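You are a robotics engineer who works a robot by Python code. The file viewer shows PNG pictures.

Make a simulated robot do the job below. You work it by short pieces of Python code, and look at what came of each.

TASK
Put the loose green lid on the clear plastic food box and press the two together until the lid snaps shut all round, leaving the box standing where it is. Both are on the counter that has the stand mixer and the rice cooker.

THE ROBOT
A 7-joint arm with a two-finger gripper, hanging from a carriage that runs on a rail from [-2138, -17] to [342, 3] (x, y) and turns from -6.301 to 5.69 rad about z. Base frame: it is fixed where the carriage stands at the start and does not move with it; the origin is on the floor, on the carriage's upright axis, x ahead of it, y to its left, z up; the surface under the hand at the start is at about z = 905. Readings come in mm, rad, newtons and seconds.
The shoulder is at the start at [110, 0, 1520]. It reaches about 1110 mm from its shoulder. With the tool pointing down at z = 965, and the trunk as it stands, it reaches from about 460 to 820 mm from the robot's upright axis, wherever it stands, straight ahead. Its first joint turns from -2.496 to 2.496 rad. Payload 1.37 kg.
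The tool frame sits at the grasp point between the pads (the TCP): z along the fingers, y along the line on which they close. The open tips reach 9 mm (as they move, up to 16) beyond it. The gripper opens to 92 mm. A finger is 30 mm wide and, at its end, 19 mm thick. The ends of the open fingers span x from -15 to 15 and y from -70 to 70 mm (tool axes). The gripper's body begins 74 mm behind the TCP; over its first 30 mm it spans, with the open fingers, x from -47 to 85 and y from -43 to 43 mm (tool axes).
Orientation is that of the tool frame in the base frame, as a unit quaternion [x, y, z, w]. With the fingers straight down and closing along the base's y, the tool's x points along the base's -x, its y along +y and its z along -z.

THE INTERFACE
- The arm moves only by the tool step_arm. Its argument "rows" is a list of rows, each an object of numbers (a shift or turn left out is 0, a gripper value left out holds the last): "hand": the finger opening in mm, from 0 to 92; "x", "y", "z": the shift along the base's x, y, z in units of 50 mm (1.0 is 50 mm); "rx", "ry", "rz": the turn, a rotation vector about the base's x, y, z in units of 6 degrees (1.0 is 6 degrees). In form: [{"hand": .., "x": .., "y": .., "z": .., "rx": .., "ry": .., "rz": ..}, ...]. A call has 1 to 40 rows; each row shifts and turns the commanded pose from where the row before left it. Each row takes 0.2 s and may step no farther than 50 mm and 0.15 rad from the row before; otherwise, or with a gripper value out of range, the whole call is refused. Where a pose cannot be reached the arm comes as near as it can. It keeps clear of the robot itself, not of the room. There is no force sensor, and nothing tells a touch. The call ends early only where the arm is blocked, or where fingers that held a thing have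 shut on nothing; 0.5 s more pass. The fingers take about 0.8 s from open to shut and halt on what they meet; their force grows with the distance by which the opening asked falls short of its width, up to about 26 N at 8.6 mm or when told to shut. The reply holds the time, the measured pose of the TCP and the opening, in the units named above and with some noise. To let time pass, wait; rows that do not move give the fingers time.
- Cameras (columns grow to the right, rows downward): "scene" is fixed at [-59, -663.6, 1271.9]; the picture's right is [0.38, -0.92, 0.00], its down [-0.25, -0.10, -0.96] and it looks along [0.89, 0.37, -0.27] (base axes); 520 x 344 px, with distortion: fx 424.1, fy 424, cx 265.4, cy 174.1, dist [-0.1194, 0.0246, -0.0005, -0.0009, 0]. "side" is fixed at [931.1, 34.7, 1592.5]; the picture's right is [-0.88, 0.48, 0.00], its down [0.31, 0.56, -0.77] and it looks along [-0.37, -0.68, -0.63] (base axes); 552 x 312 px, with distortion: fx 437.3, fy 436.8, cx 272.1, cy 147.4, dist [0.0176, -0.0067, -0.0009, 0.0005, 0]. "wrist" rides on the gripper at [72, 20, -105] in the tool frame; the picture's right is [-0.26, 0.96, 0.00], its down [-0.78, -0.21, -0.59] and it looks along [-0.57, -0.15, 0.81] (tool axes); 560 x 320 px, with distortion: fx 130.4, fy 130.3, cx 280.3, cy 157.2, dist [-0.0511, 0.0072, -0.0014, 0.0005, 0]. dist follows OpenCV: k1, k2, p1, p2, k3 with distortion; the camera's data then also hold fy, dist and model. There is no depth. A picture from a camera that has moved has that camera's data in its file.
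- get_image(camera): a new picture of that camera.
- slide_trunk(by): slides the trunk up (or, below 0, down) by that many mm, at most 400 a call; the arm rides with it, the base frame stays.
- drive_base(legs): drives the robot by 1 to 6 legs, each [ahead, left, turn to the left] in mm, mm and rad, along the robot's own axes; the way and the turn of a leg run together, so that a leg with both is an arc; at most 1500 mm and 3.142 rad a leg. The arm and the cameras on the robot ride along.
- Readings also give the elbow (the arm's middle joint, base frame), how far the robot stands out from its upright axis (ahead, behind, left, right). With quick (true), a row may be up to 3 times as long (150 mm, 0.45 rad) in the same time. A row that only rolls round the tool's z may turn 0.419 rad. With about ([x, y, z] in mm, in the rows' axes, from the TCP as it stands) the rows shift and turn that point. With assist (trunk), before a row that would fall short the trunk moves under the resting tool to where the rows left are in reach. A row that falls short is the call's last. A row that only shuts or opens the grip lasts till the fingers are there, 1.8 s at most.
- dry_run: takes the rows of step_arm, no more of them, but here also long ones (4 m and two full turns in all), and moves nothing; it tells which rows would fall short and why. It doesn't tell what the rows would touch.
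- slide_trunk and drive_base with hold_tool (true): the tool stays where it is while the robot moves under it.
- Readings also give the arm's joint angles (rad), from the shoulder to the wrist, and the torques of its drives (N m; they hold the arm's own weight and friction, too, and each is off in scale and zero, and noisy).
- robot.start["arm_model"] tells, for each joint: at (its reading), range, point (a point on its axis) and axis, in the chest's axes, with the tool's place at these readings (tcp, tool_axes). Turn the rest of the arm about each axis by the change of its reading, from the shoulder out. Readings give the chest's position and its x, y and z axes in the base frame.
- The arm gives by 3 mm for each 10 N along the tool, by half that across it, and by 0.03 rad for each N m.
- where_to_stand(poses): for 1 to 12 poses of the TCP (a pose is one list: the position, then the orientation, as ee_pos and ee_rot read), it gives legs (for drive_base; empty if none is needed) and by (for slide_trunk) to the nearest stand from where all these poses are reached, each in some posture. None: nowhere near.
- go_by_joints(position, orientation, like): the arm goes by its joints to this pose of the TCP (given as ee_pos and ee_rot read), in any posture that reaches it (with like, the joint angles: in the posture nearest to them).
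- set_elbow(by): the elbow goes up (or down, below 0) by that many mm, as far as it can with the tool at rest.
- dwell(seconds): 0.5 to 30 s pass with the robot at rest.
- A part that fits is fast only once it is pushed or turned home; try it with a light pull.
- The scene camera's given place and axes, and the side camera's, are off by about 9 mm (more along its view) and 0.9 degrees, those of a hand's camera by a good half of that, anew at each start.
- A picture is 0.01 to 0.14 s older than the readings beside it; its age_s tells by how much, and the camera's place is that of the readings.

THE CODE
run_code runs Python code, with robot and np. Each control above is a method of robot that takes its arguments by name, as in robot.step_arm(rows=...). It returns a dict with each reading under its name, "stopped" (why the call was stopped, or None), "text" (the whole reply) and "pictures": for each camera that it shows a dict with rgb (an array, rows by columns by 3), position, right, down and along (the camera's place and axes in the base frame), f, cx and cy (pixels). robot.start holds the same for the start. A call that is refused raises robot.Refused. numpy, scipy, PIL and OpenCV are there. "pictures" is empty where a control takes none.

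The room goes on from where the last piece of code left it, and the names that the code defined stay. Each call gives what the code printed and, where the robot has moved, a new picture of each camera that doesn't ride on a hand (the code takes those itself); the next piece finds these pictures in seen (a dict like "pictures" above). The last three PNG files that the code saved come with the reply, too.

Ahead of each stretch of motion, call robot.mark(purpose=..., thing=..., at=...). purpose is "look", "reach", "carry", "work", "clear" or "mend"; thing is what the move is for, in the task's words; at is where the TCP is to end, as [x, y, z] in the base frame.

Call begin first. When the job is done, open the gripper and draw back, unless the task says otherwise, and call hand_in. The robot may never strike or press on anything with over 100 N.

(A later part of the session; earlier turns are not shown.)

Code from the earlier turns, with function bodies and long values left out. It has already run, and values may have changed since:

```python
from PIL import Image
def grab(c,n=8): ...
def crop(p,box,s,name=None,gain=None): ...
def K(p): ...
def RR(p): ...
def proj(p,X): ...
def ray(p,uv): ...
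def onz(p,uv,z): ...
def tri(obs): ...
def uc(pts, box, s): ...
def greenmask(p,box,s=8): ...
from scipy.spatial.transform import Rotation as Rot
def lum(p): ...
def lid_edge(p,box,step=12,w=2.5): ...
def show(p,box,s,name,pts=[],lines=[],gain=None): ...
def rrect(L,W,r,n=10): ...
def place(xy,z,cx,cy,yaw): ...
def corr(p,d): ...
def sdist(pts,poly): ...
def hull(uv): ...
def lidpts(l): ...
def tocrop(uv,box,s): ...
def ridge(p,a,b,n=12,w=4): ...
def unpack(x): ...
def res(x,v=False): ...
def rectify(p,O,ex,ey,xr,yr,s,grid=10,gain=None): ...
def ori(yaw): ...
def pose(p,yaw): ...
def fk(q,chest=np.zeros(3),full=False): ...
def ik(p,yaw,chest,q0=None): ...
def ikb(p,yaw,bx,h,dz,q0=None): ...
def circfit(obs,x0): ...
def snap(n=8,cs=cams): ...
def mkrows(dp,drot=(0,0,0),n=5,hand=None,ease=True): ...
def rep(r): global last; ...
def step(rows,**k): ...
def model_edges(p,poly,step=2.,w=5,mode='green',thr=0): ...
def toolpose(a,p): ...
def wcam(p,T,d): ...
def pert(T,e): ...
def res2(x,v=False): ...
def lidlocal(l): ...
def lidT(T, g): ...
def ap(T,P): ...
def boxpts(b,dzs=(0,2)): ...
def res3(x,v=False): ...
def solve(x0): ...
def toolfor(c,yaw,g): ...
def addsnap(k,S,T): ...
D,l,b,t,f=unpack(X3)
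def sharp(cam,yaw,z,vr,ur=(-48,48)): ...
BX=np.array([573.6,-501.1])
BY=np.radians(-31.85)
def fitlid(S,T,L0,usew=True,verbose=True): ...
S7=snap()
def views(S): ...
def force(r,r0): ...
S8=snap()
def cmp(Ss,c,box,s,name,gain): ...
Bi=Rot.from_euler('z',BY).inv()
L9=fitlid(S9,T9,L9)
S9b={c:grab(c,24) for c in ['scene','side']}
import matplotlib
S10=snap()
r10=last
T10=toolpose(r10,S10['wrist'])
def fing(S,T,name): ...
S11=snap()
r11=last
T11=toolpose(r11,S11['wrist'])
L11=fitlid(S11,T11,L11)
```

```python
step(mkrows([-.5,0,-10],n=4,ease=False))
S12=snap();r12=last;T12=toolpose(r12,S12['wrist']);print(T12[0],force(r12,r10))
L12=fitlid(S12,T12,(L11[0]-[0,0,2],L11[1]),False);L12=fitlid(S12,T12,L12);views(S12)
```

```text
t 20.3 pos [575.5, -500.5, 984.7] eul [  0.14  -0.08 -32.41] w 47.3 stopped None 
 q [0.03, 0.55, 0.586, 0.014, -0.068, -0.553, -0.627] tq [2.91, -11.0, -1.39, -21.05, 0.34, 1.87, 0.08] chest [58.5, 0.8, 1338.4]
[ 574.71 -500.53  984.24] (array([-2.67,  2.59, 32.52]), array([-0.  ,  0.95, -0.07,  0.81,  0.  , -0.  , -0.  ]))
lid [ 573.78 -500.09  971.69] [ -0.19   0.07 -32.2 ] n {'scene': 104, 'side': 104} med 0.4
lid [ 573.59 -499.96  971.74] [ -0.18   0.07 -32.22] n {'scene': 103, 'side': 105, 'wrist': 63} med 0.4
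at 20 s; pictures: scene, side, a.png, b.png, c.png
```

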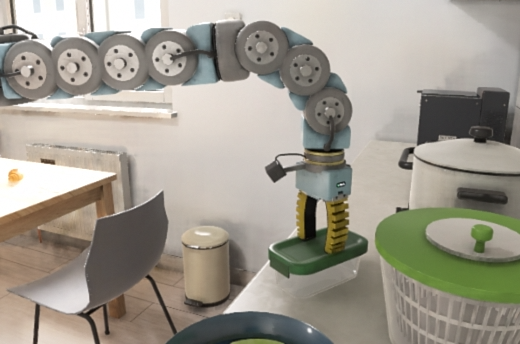

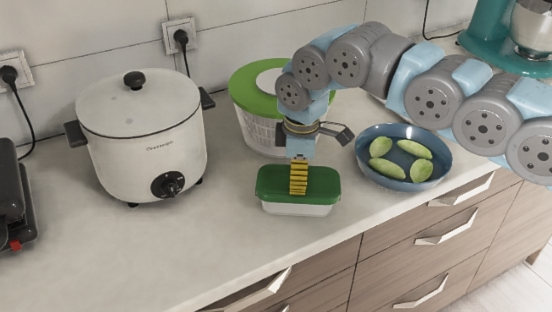

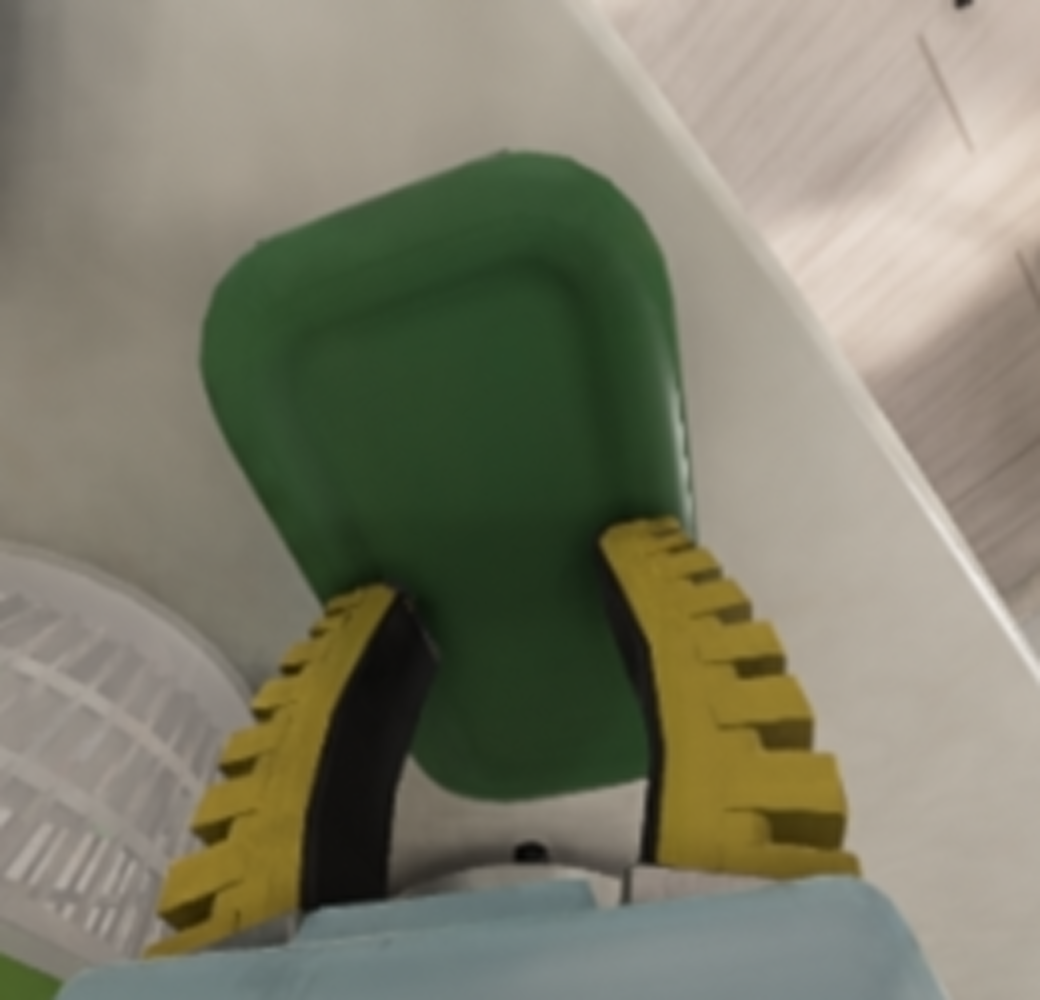

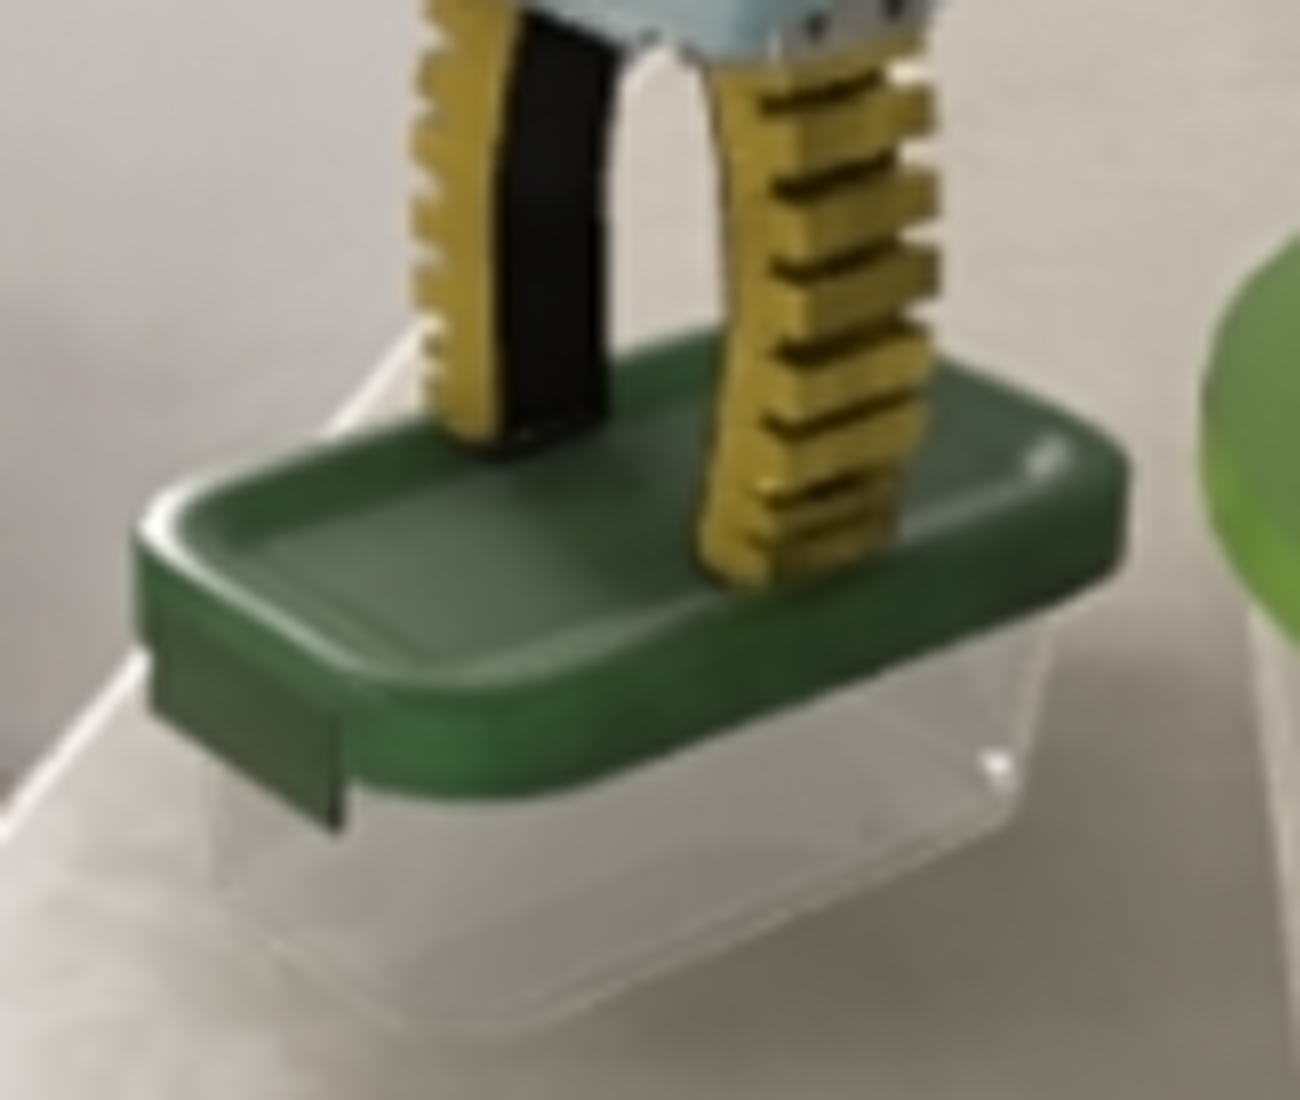

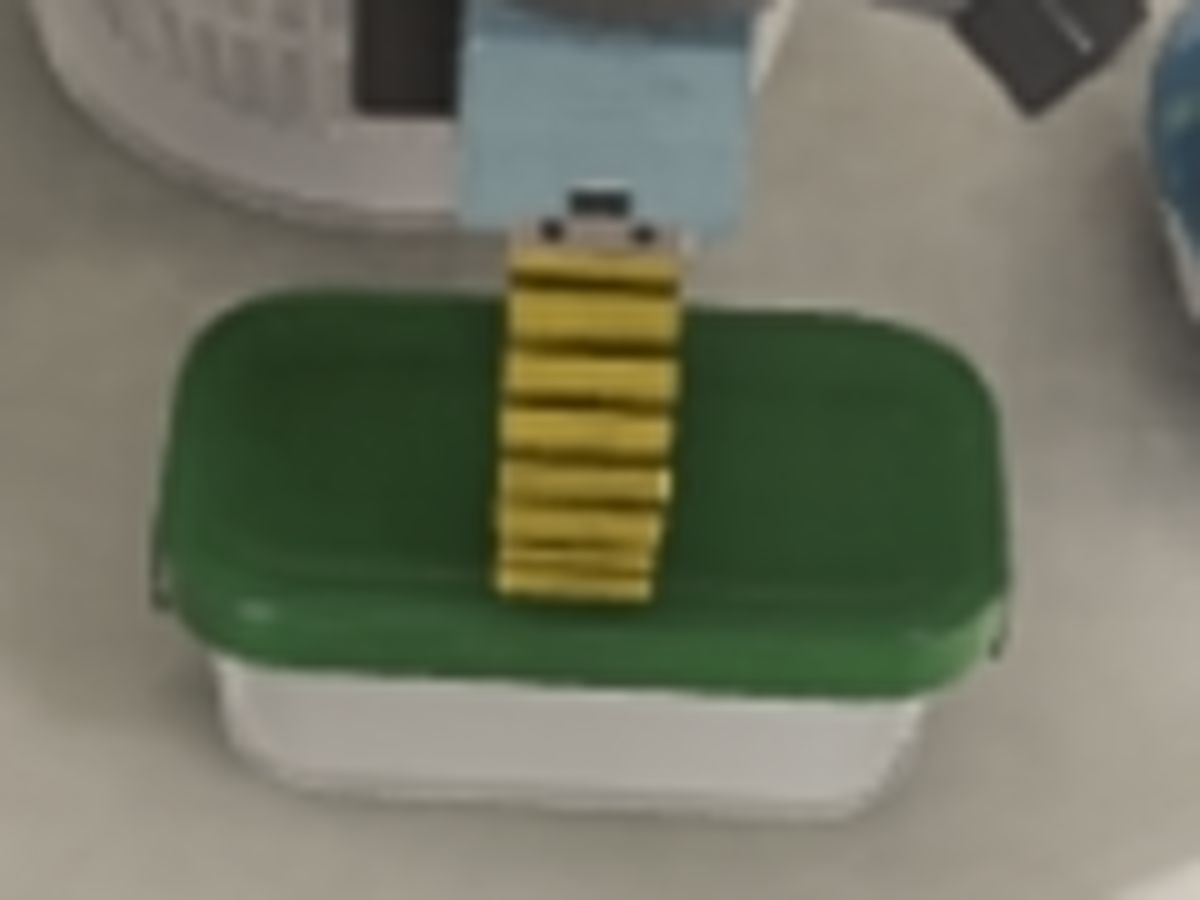

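```python
step(mkrows([0,0,-8],n=3,ease=False))
S13=snap();r13=last;T13=toolpose(r13,S13['wrist']);print(T13[0],force(r13,r10))
L13=fitlid(S13,T13,(L12[0]-[0,0,1],L12[1]),False);L13=fitlid(S13,T13,L13);views(S13)
```

```text
t 21.4 pos [573.6, -499.7, 985.0] eul [  0.11   0.03 -32.41] w 46.0 stopped stopped in row 3: the arm was blocked; the commanded pose is now the measured one 
 q [0.026, 0.55, 0.588, 0.016, -0.07, -0.555, -0.627] tq [1.15, 6.96, -2.19, -3.5, 0.13, 0.12, -0.18] chest [58.9, 0.1, 1338.0]
[ 573.07 -499.69  984.74] (array([-0.94,  0.49,  8.87]), array([-0.  ,  0.94, -0.07,  0.82,  0.  ,  0.  , -0.  ]))
lid [ 573.92 -500.33  971.79] [ -0.17   0.05 -32.22] n {'scene': 104, 'side': 105} med 0.4
lid [ 573.74 -500.22  971.82] [ -0.2    0.05 -32.2 ] n {'scene': 104, 'side': 103, 'wrist': 60} med 0.41
at 21 s; pictures: scene, side, a.png, b.png, c.png
```

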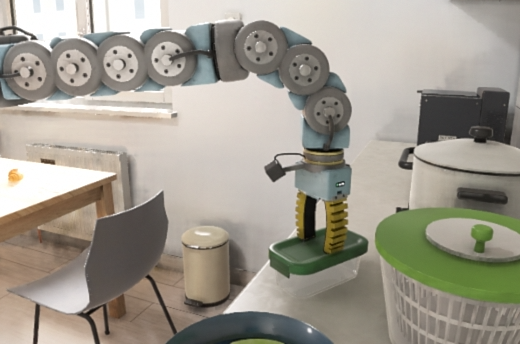

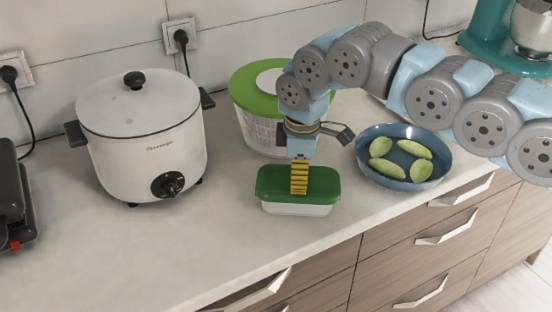

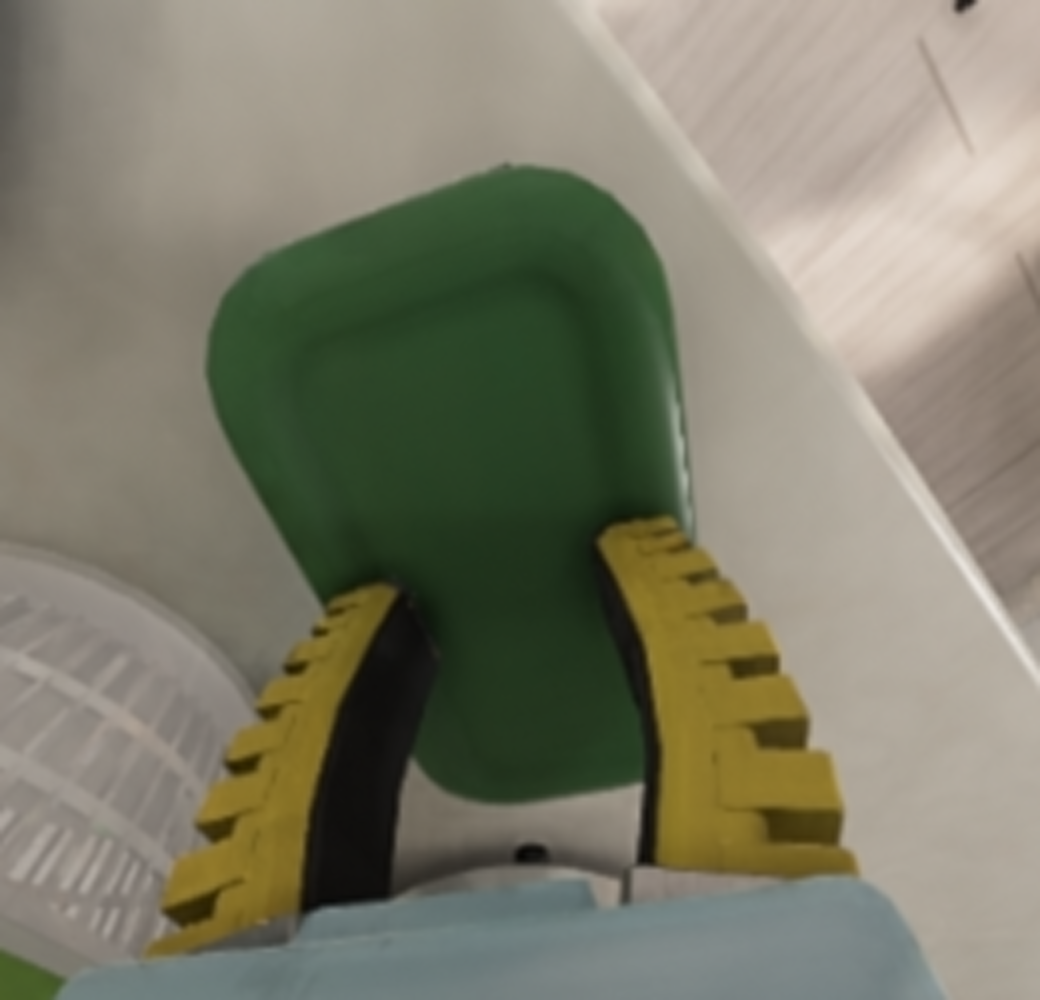

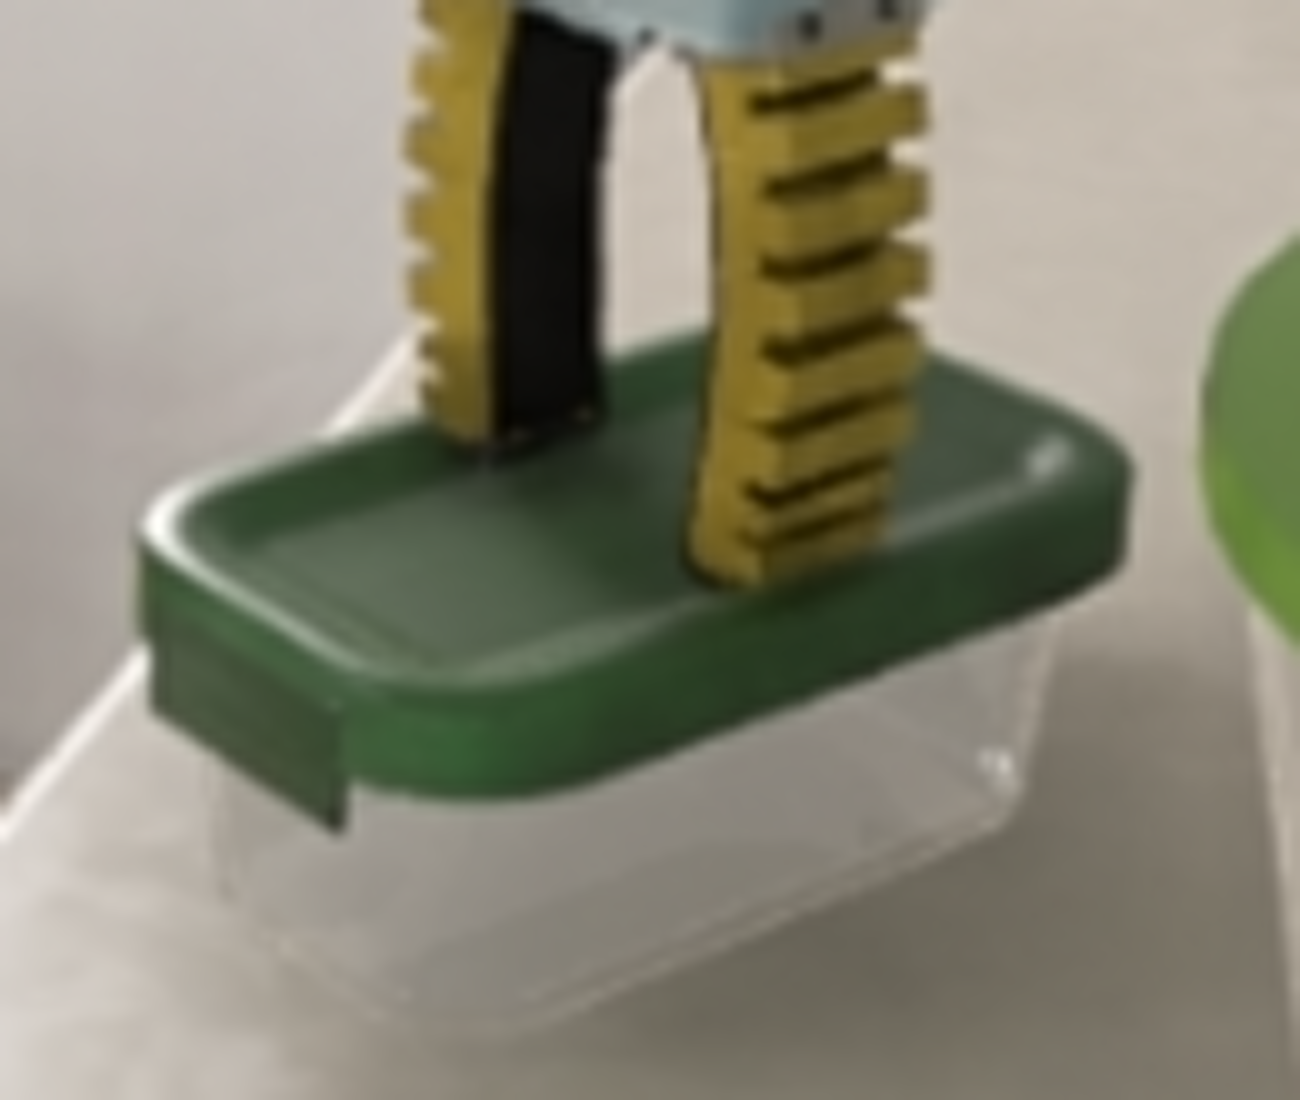

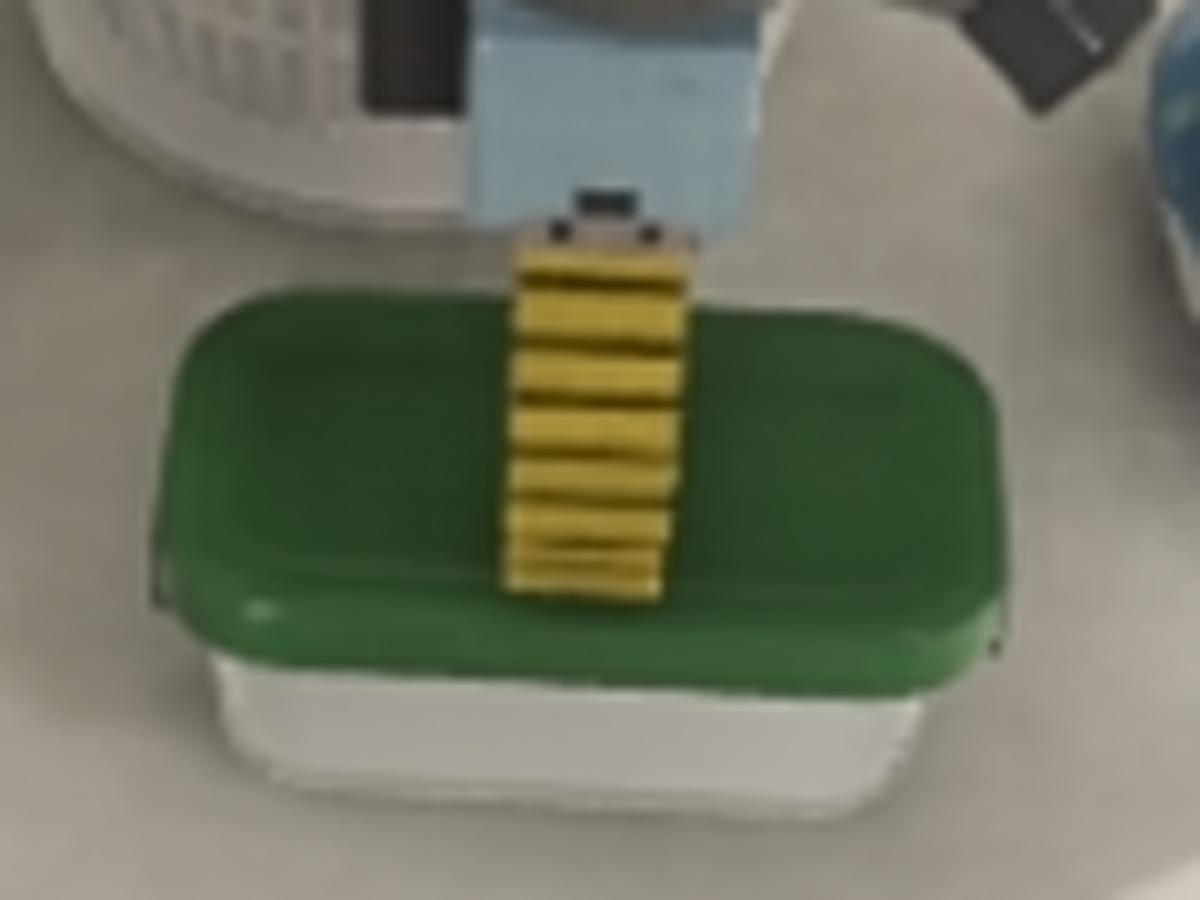

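```python
robot.mark(purpose='reach',thing='green lid',at=[574,-500,967])
step([{'z':6/50},{'z':3/50,'hand':92},{'hand':92}])
S14=snap();r14=last;T14=toolpose(r14,S14['wrist']);print(T14[0],force(r14,r10))
L14=fitlid(S14,T14,L13,False);L14=fitlid(S14,T14,L14);views(S14)
```

```text
t 22.4 pos [574.5, -498.8, 991.5] eul [  0.03  -0.11 -32.41] w 91.9 stopped None 
 q [0.019, 0.55, 0.592, 0.021, -0.073, -0.562, -0.628] tq [2.3, 13.33, -2.7, 2.54, 0.21, -0.27, 0.02] chest [58.5, 0.3, 1338.5]
[ 573.44 -499.18  991.14] (array([-0.7 , -0.02,  1.09]), array([-0.  ,  0.93, -0.07,  0.82,  0.  , -0.  , -0.  ]))
lid [ 573.92 -500.48  971.87] [ -0.06   0.06 -32.28] n {'scene': 115, 'side': 104} med 0.39
lid [ 573.84 -500.46  971.91] [ -0.09   0.05 -32.24] n {'scene': 115, 'side': 104, 'wrist': 81} med 0.34
at 22 s; pictures: scene, side, a.png, b.png, c.png
```

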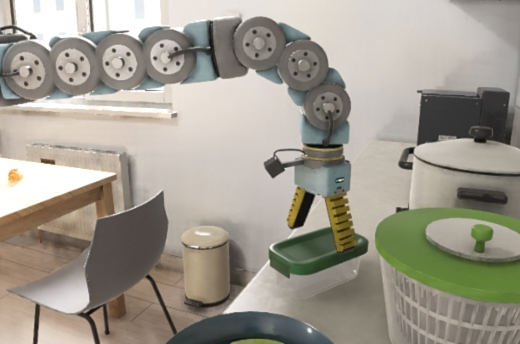

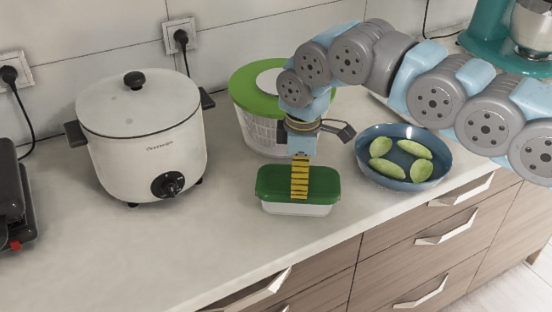

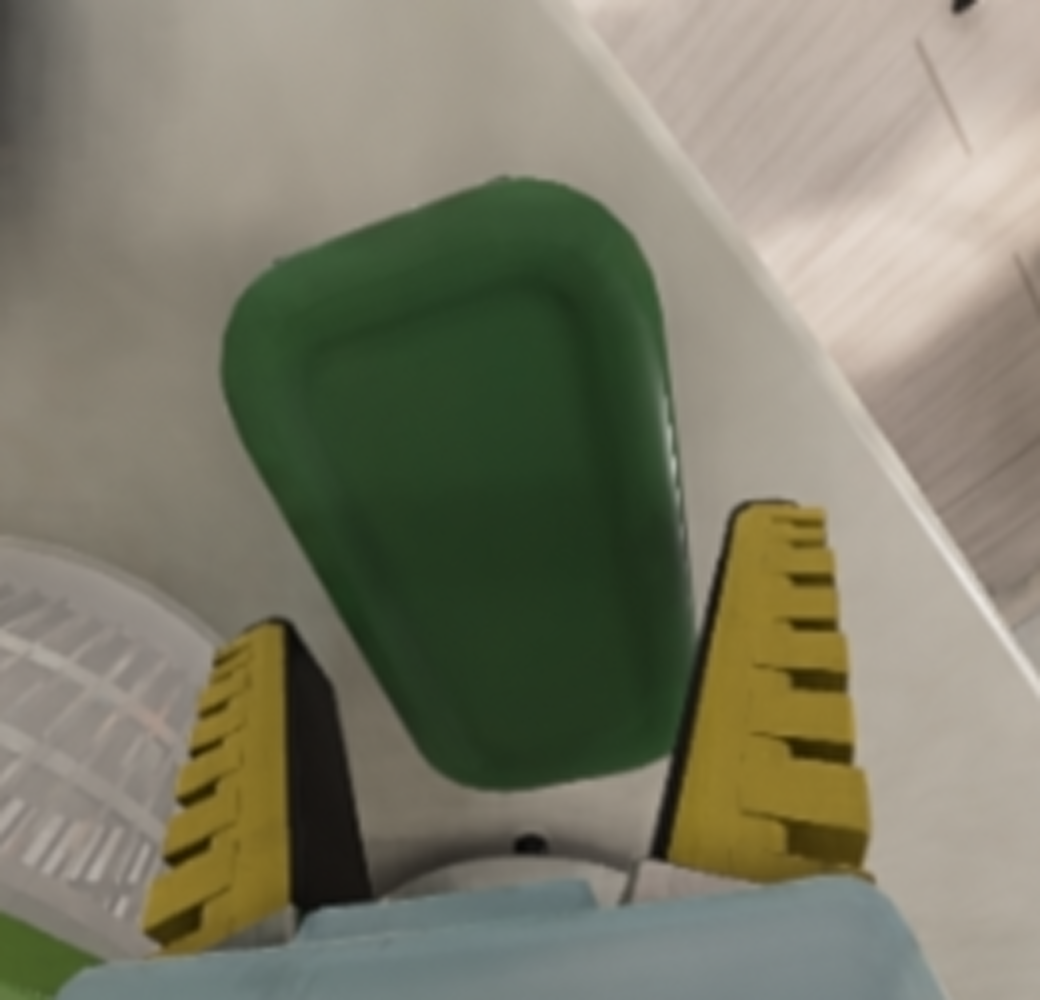

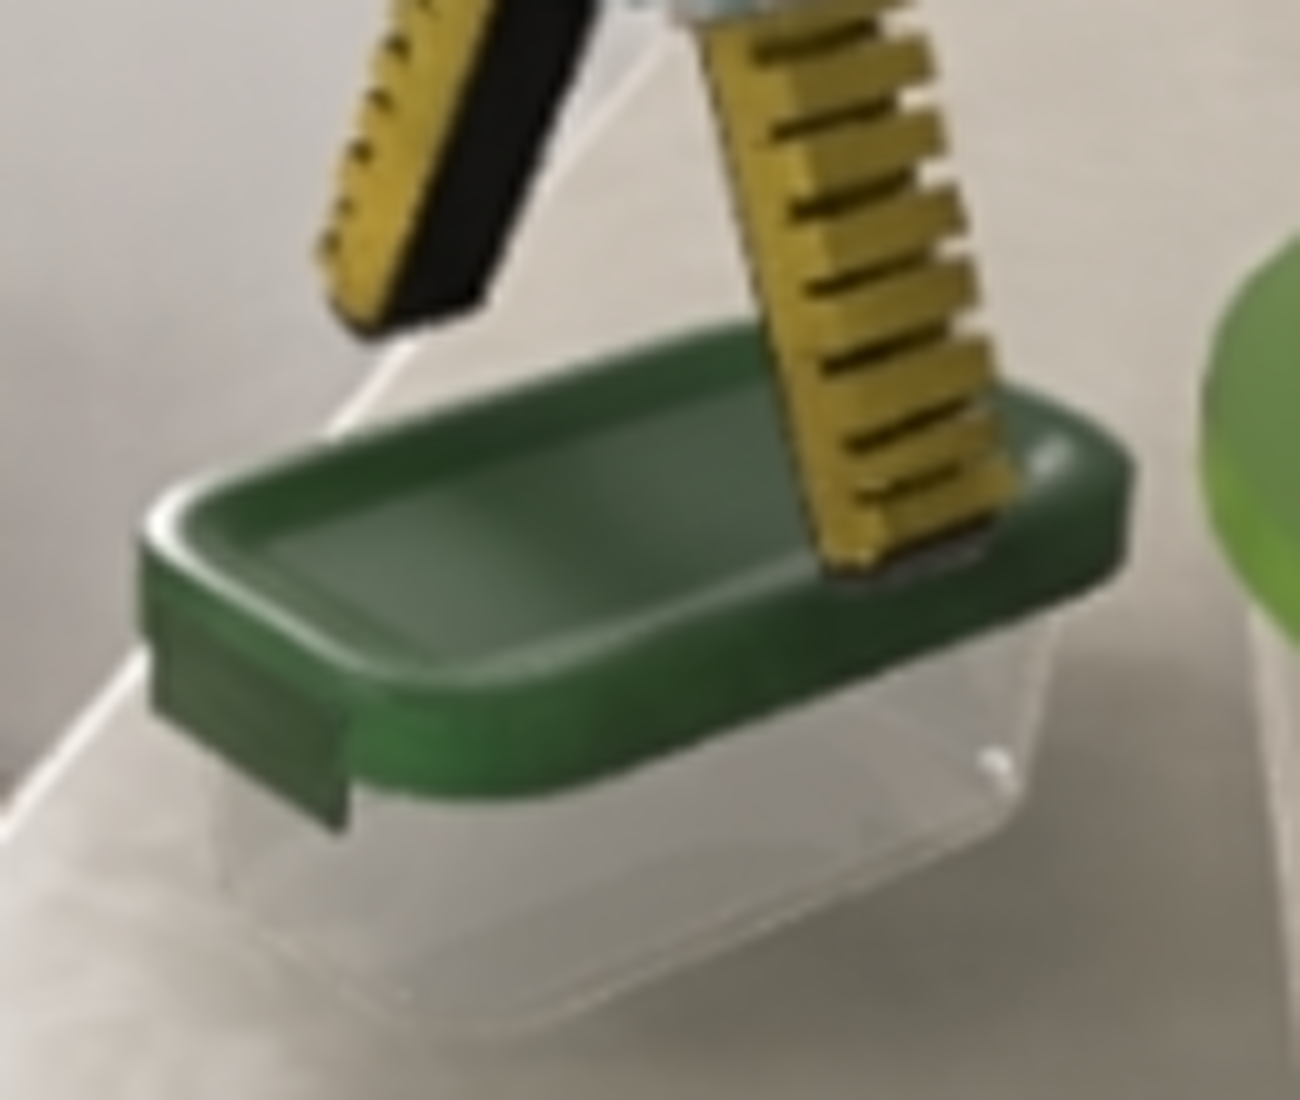

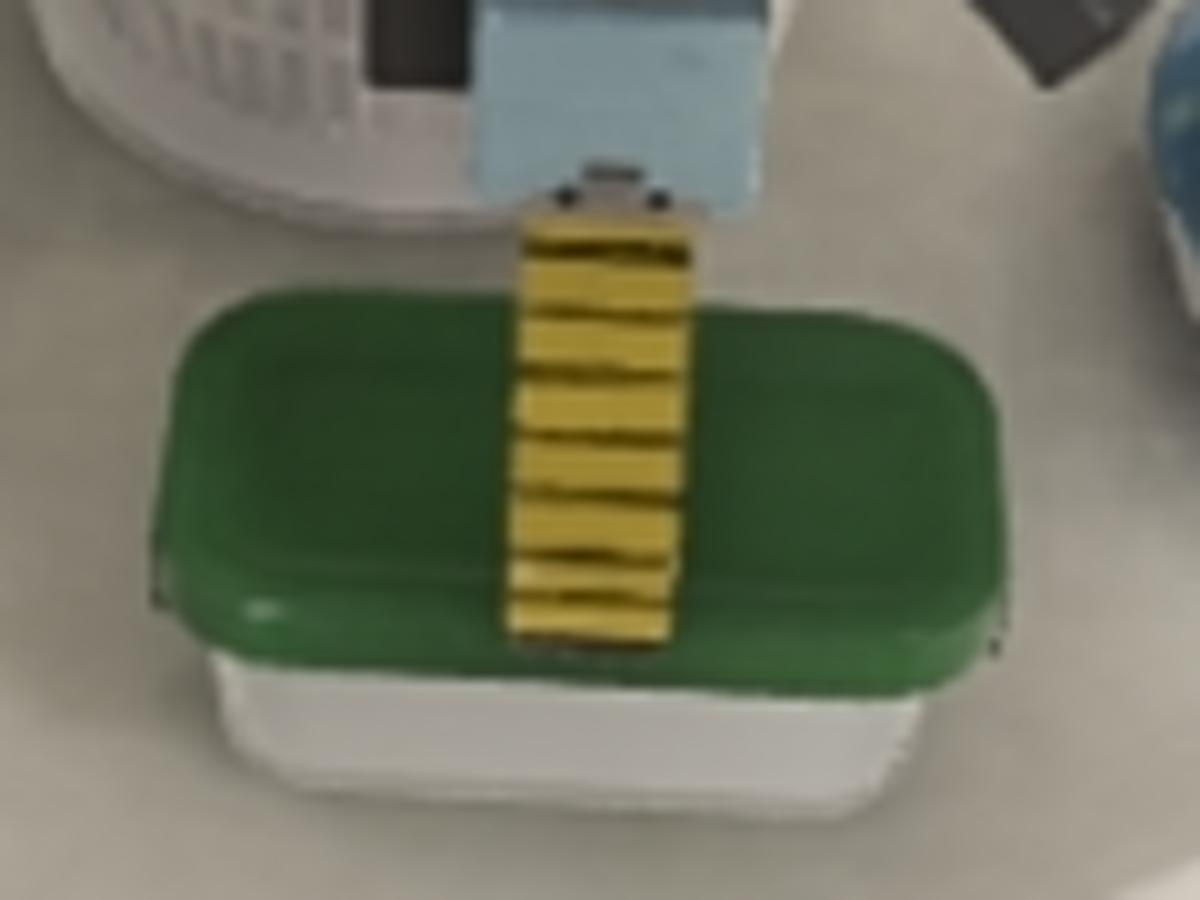

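```python
step(mkrows([0,-.5,-25],n=3)+[{'hand':84}])
robot.mark(purpose='work',thing='green lid',at=[574,-500,973])
step(mkrows([0,0,7],n=2))
S15=snap();r15=last;T15=toolpose(r15,S15['wrist']);print(T15[0],force(r15,r10))
L15=fitlid(S15,T15,(L14[0]+[0,0,4],L14[1]),False);L15=fitlid(S15,T15,L15)
def pair(Sa,Sb):
    for c,box,n in [('side',(245,155,350,222),'a.png'),('scene',(262,220,378,302),'b.png')]:
        ims=[]
        for S in (Sa,Sb):
            a=crop(S[c],box,9,gain=(60,210)).copy();a[:,::90]=(255,0,0);a[::90]=(255,0,0);ims.append(a)
        Image.fromarray(np.vstack(ims)).save(n)
pair(S14,S15)
```

```text
t 23.9 pos [573.4, -499.7, 966.6] eul [  0.11   0.03 -32.52] w 94.8 stopped None 
 q [0.037, 0.546, 0.583, 0.002, -0.058, -0.536, -0.623] tq [1.76, 13.18, -3.36, 2.72, 0.12, -0.56, 0.01] chest [58.5, 0.3, 1338.5]
t 24.8 pos [573.1, -501.6, 971.5] eul [  0.11   0.03 -32.52] w 94.8 stopped None 
 q [0.035, 0.546, 0.583, 0.007, -0.061, -0.543, -0.625] tq [0.96, 15.44, -2.74, 3.4, -0.06, 0.0, -0.02] chest [58.4, 0.4, 1338.5]
[ 573.02 -500.94  971.69] (array([-0.45,  0.44, -0.09]), array([-0.  ,  0.95, -0.06,  0.8 ,  0.  , -0.  , -0.  ]))
lid [ 573.58 -500.91  977.86] [ -0.42  -0.06 -31.9 ] n {'scene': 77, 'side': 86} med 0.36
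lid [ 573.49 -500.88  977.89] [ -0.48  -0.06 -31.89] n {'scene': 78, 'side': 87, 'wrist': 76} med 0.38
at 25 s; pictures: scene, side, a.png, b.png
```

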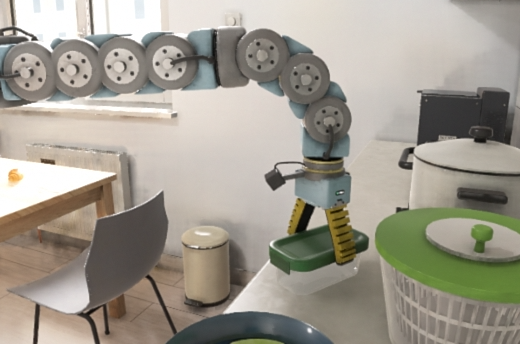

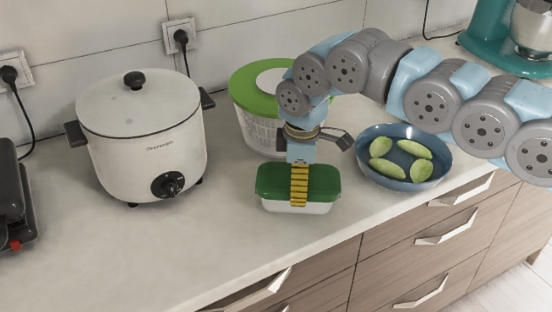

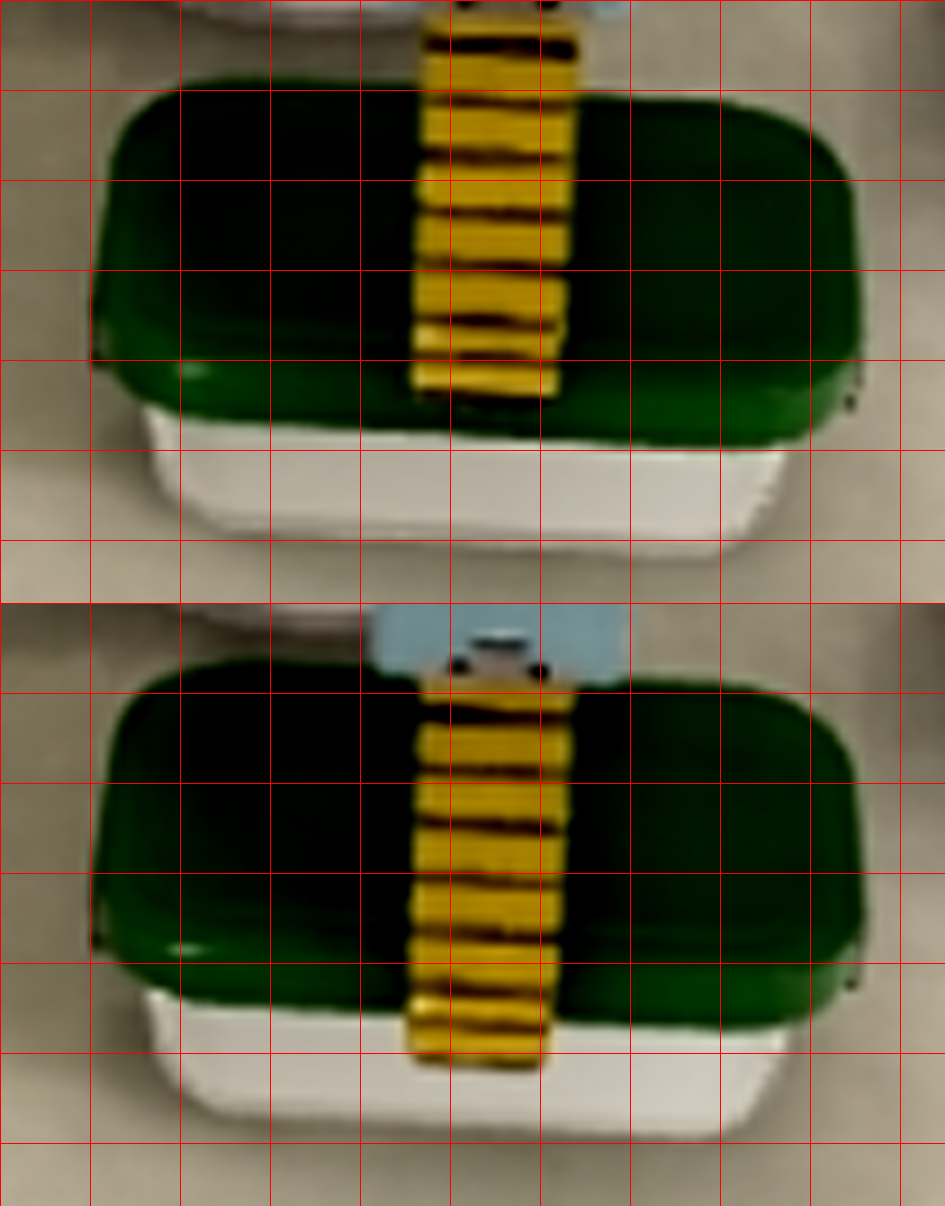

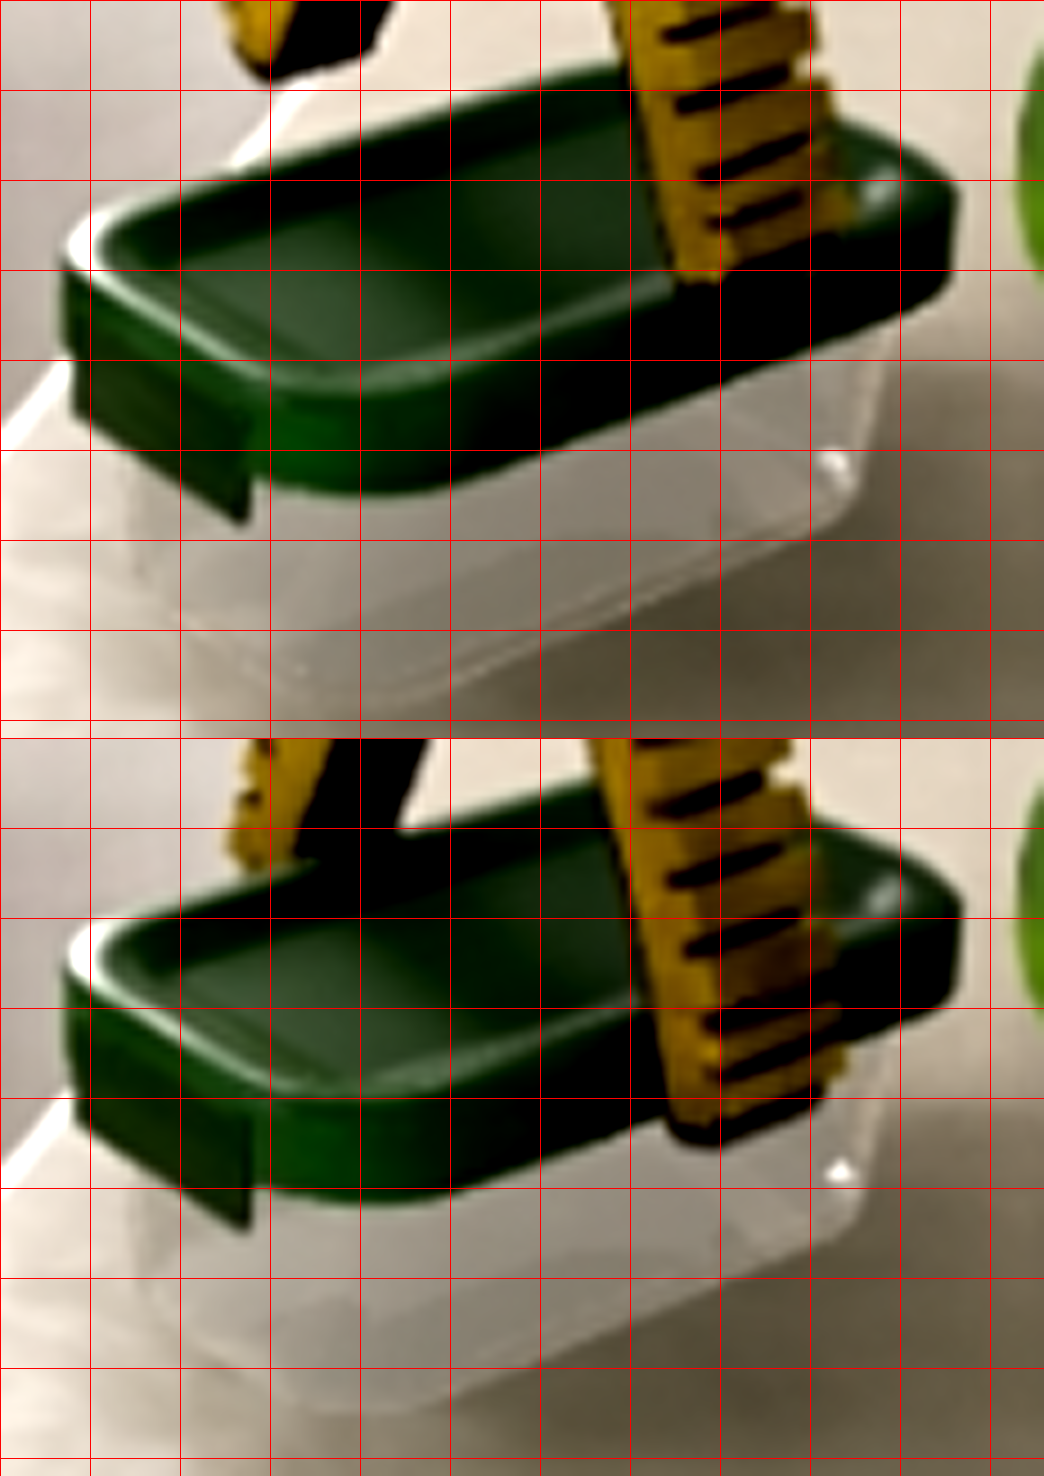

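```python
up=mkrows([0,0,110],n=5)
t_=robot.dry_run(rows=mkrows([0,0,-7],n=2)+up)['text'];print(t_)
robot.mark(purpose='work',thing='green lid',at=[573,-501,965])
step(mkrows([0,0,-7],n=2))
robot.mark(purpose='clear',thing='green lid',at=[573,-501,1075])
step([{'hand':92},{'hand':92}]+up)
S16=snap();r16=last;T16=toolpose(r16,S16['wrist'])
L16=fitlid(S16,T16,L14,False);L16=fitlid(S16,T16,L16)
pair(S14,S16)
crop(S16['wrist'],(150,0,410,250),4,'c.png');
```

```text
every row is in reach
t 25.5 pos [573.9, -499.6, 965.4] eul [  0.11   0.03 -32.52] w 94.8 stopped None 
 q [0.038, 0.546, 0.583, 0.003, -0.058, -0.538, -0.623] tq [1.34, 15.47, -1.75, 4.64, -0.08, -0.27, -0.06] chest [58.4, 0.4, 1338.5]
t 27.4 pos [574.9, -501.8, 1076.6] eul [  0.1   -0.33 -32.41] w 91.9 stopped None 
 q [0.052, 0.564, 0.562, 0.082, -0.112, -0.649, -0.635] tq [2.65, 14.87, -2.87, 3.37, 0.05, -0.06, 0.04] chest [58.5, 0.3, 1338.5]
lid [ 574.32 -500.12  971.85] [ -0.17   0.   -32.28] n {'scene': 133, 'side': 105} med 0.38
lid [ 574.21 -500.11  971.86] [ -0.2   -0.   -32.25] n {'scene': 133, 'side': 105, 'wrist': 66} med 0.4
at 27 s; pictures: scene, side, a.png, b.png, c.png
```

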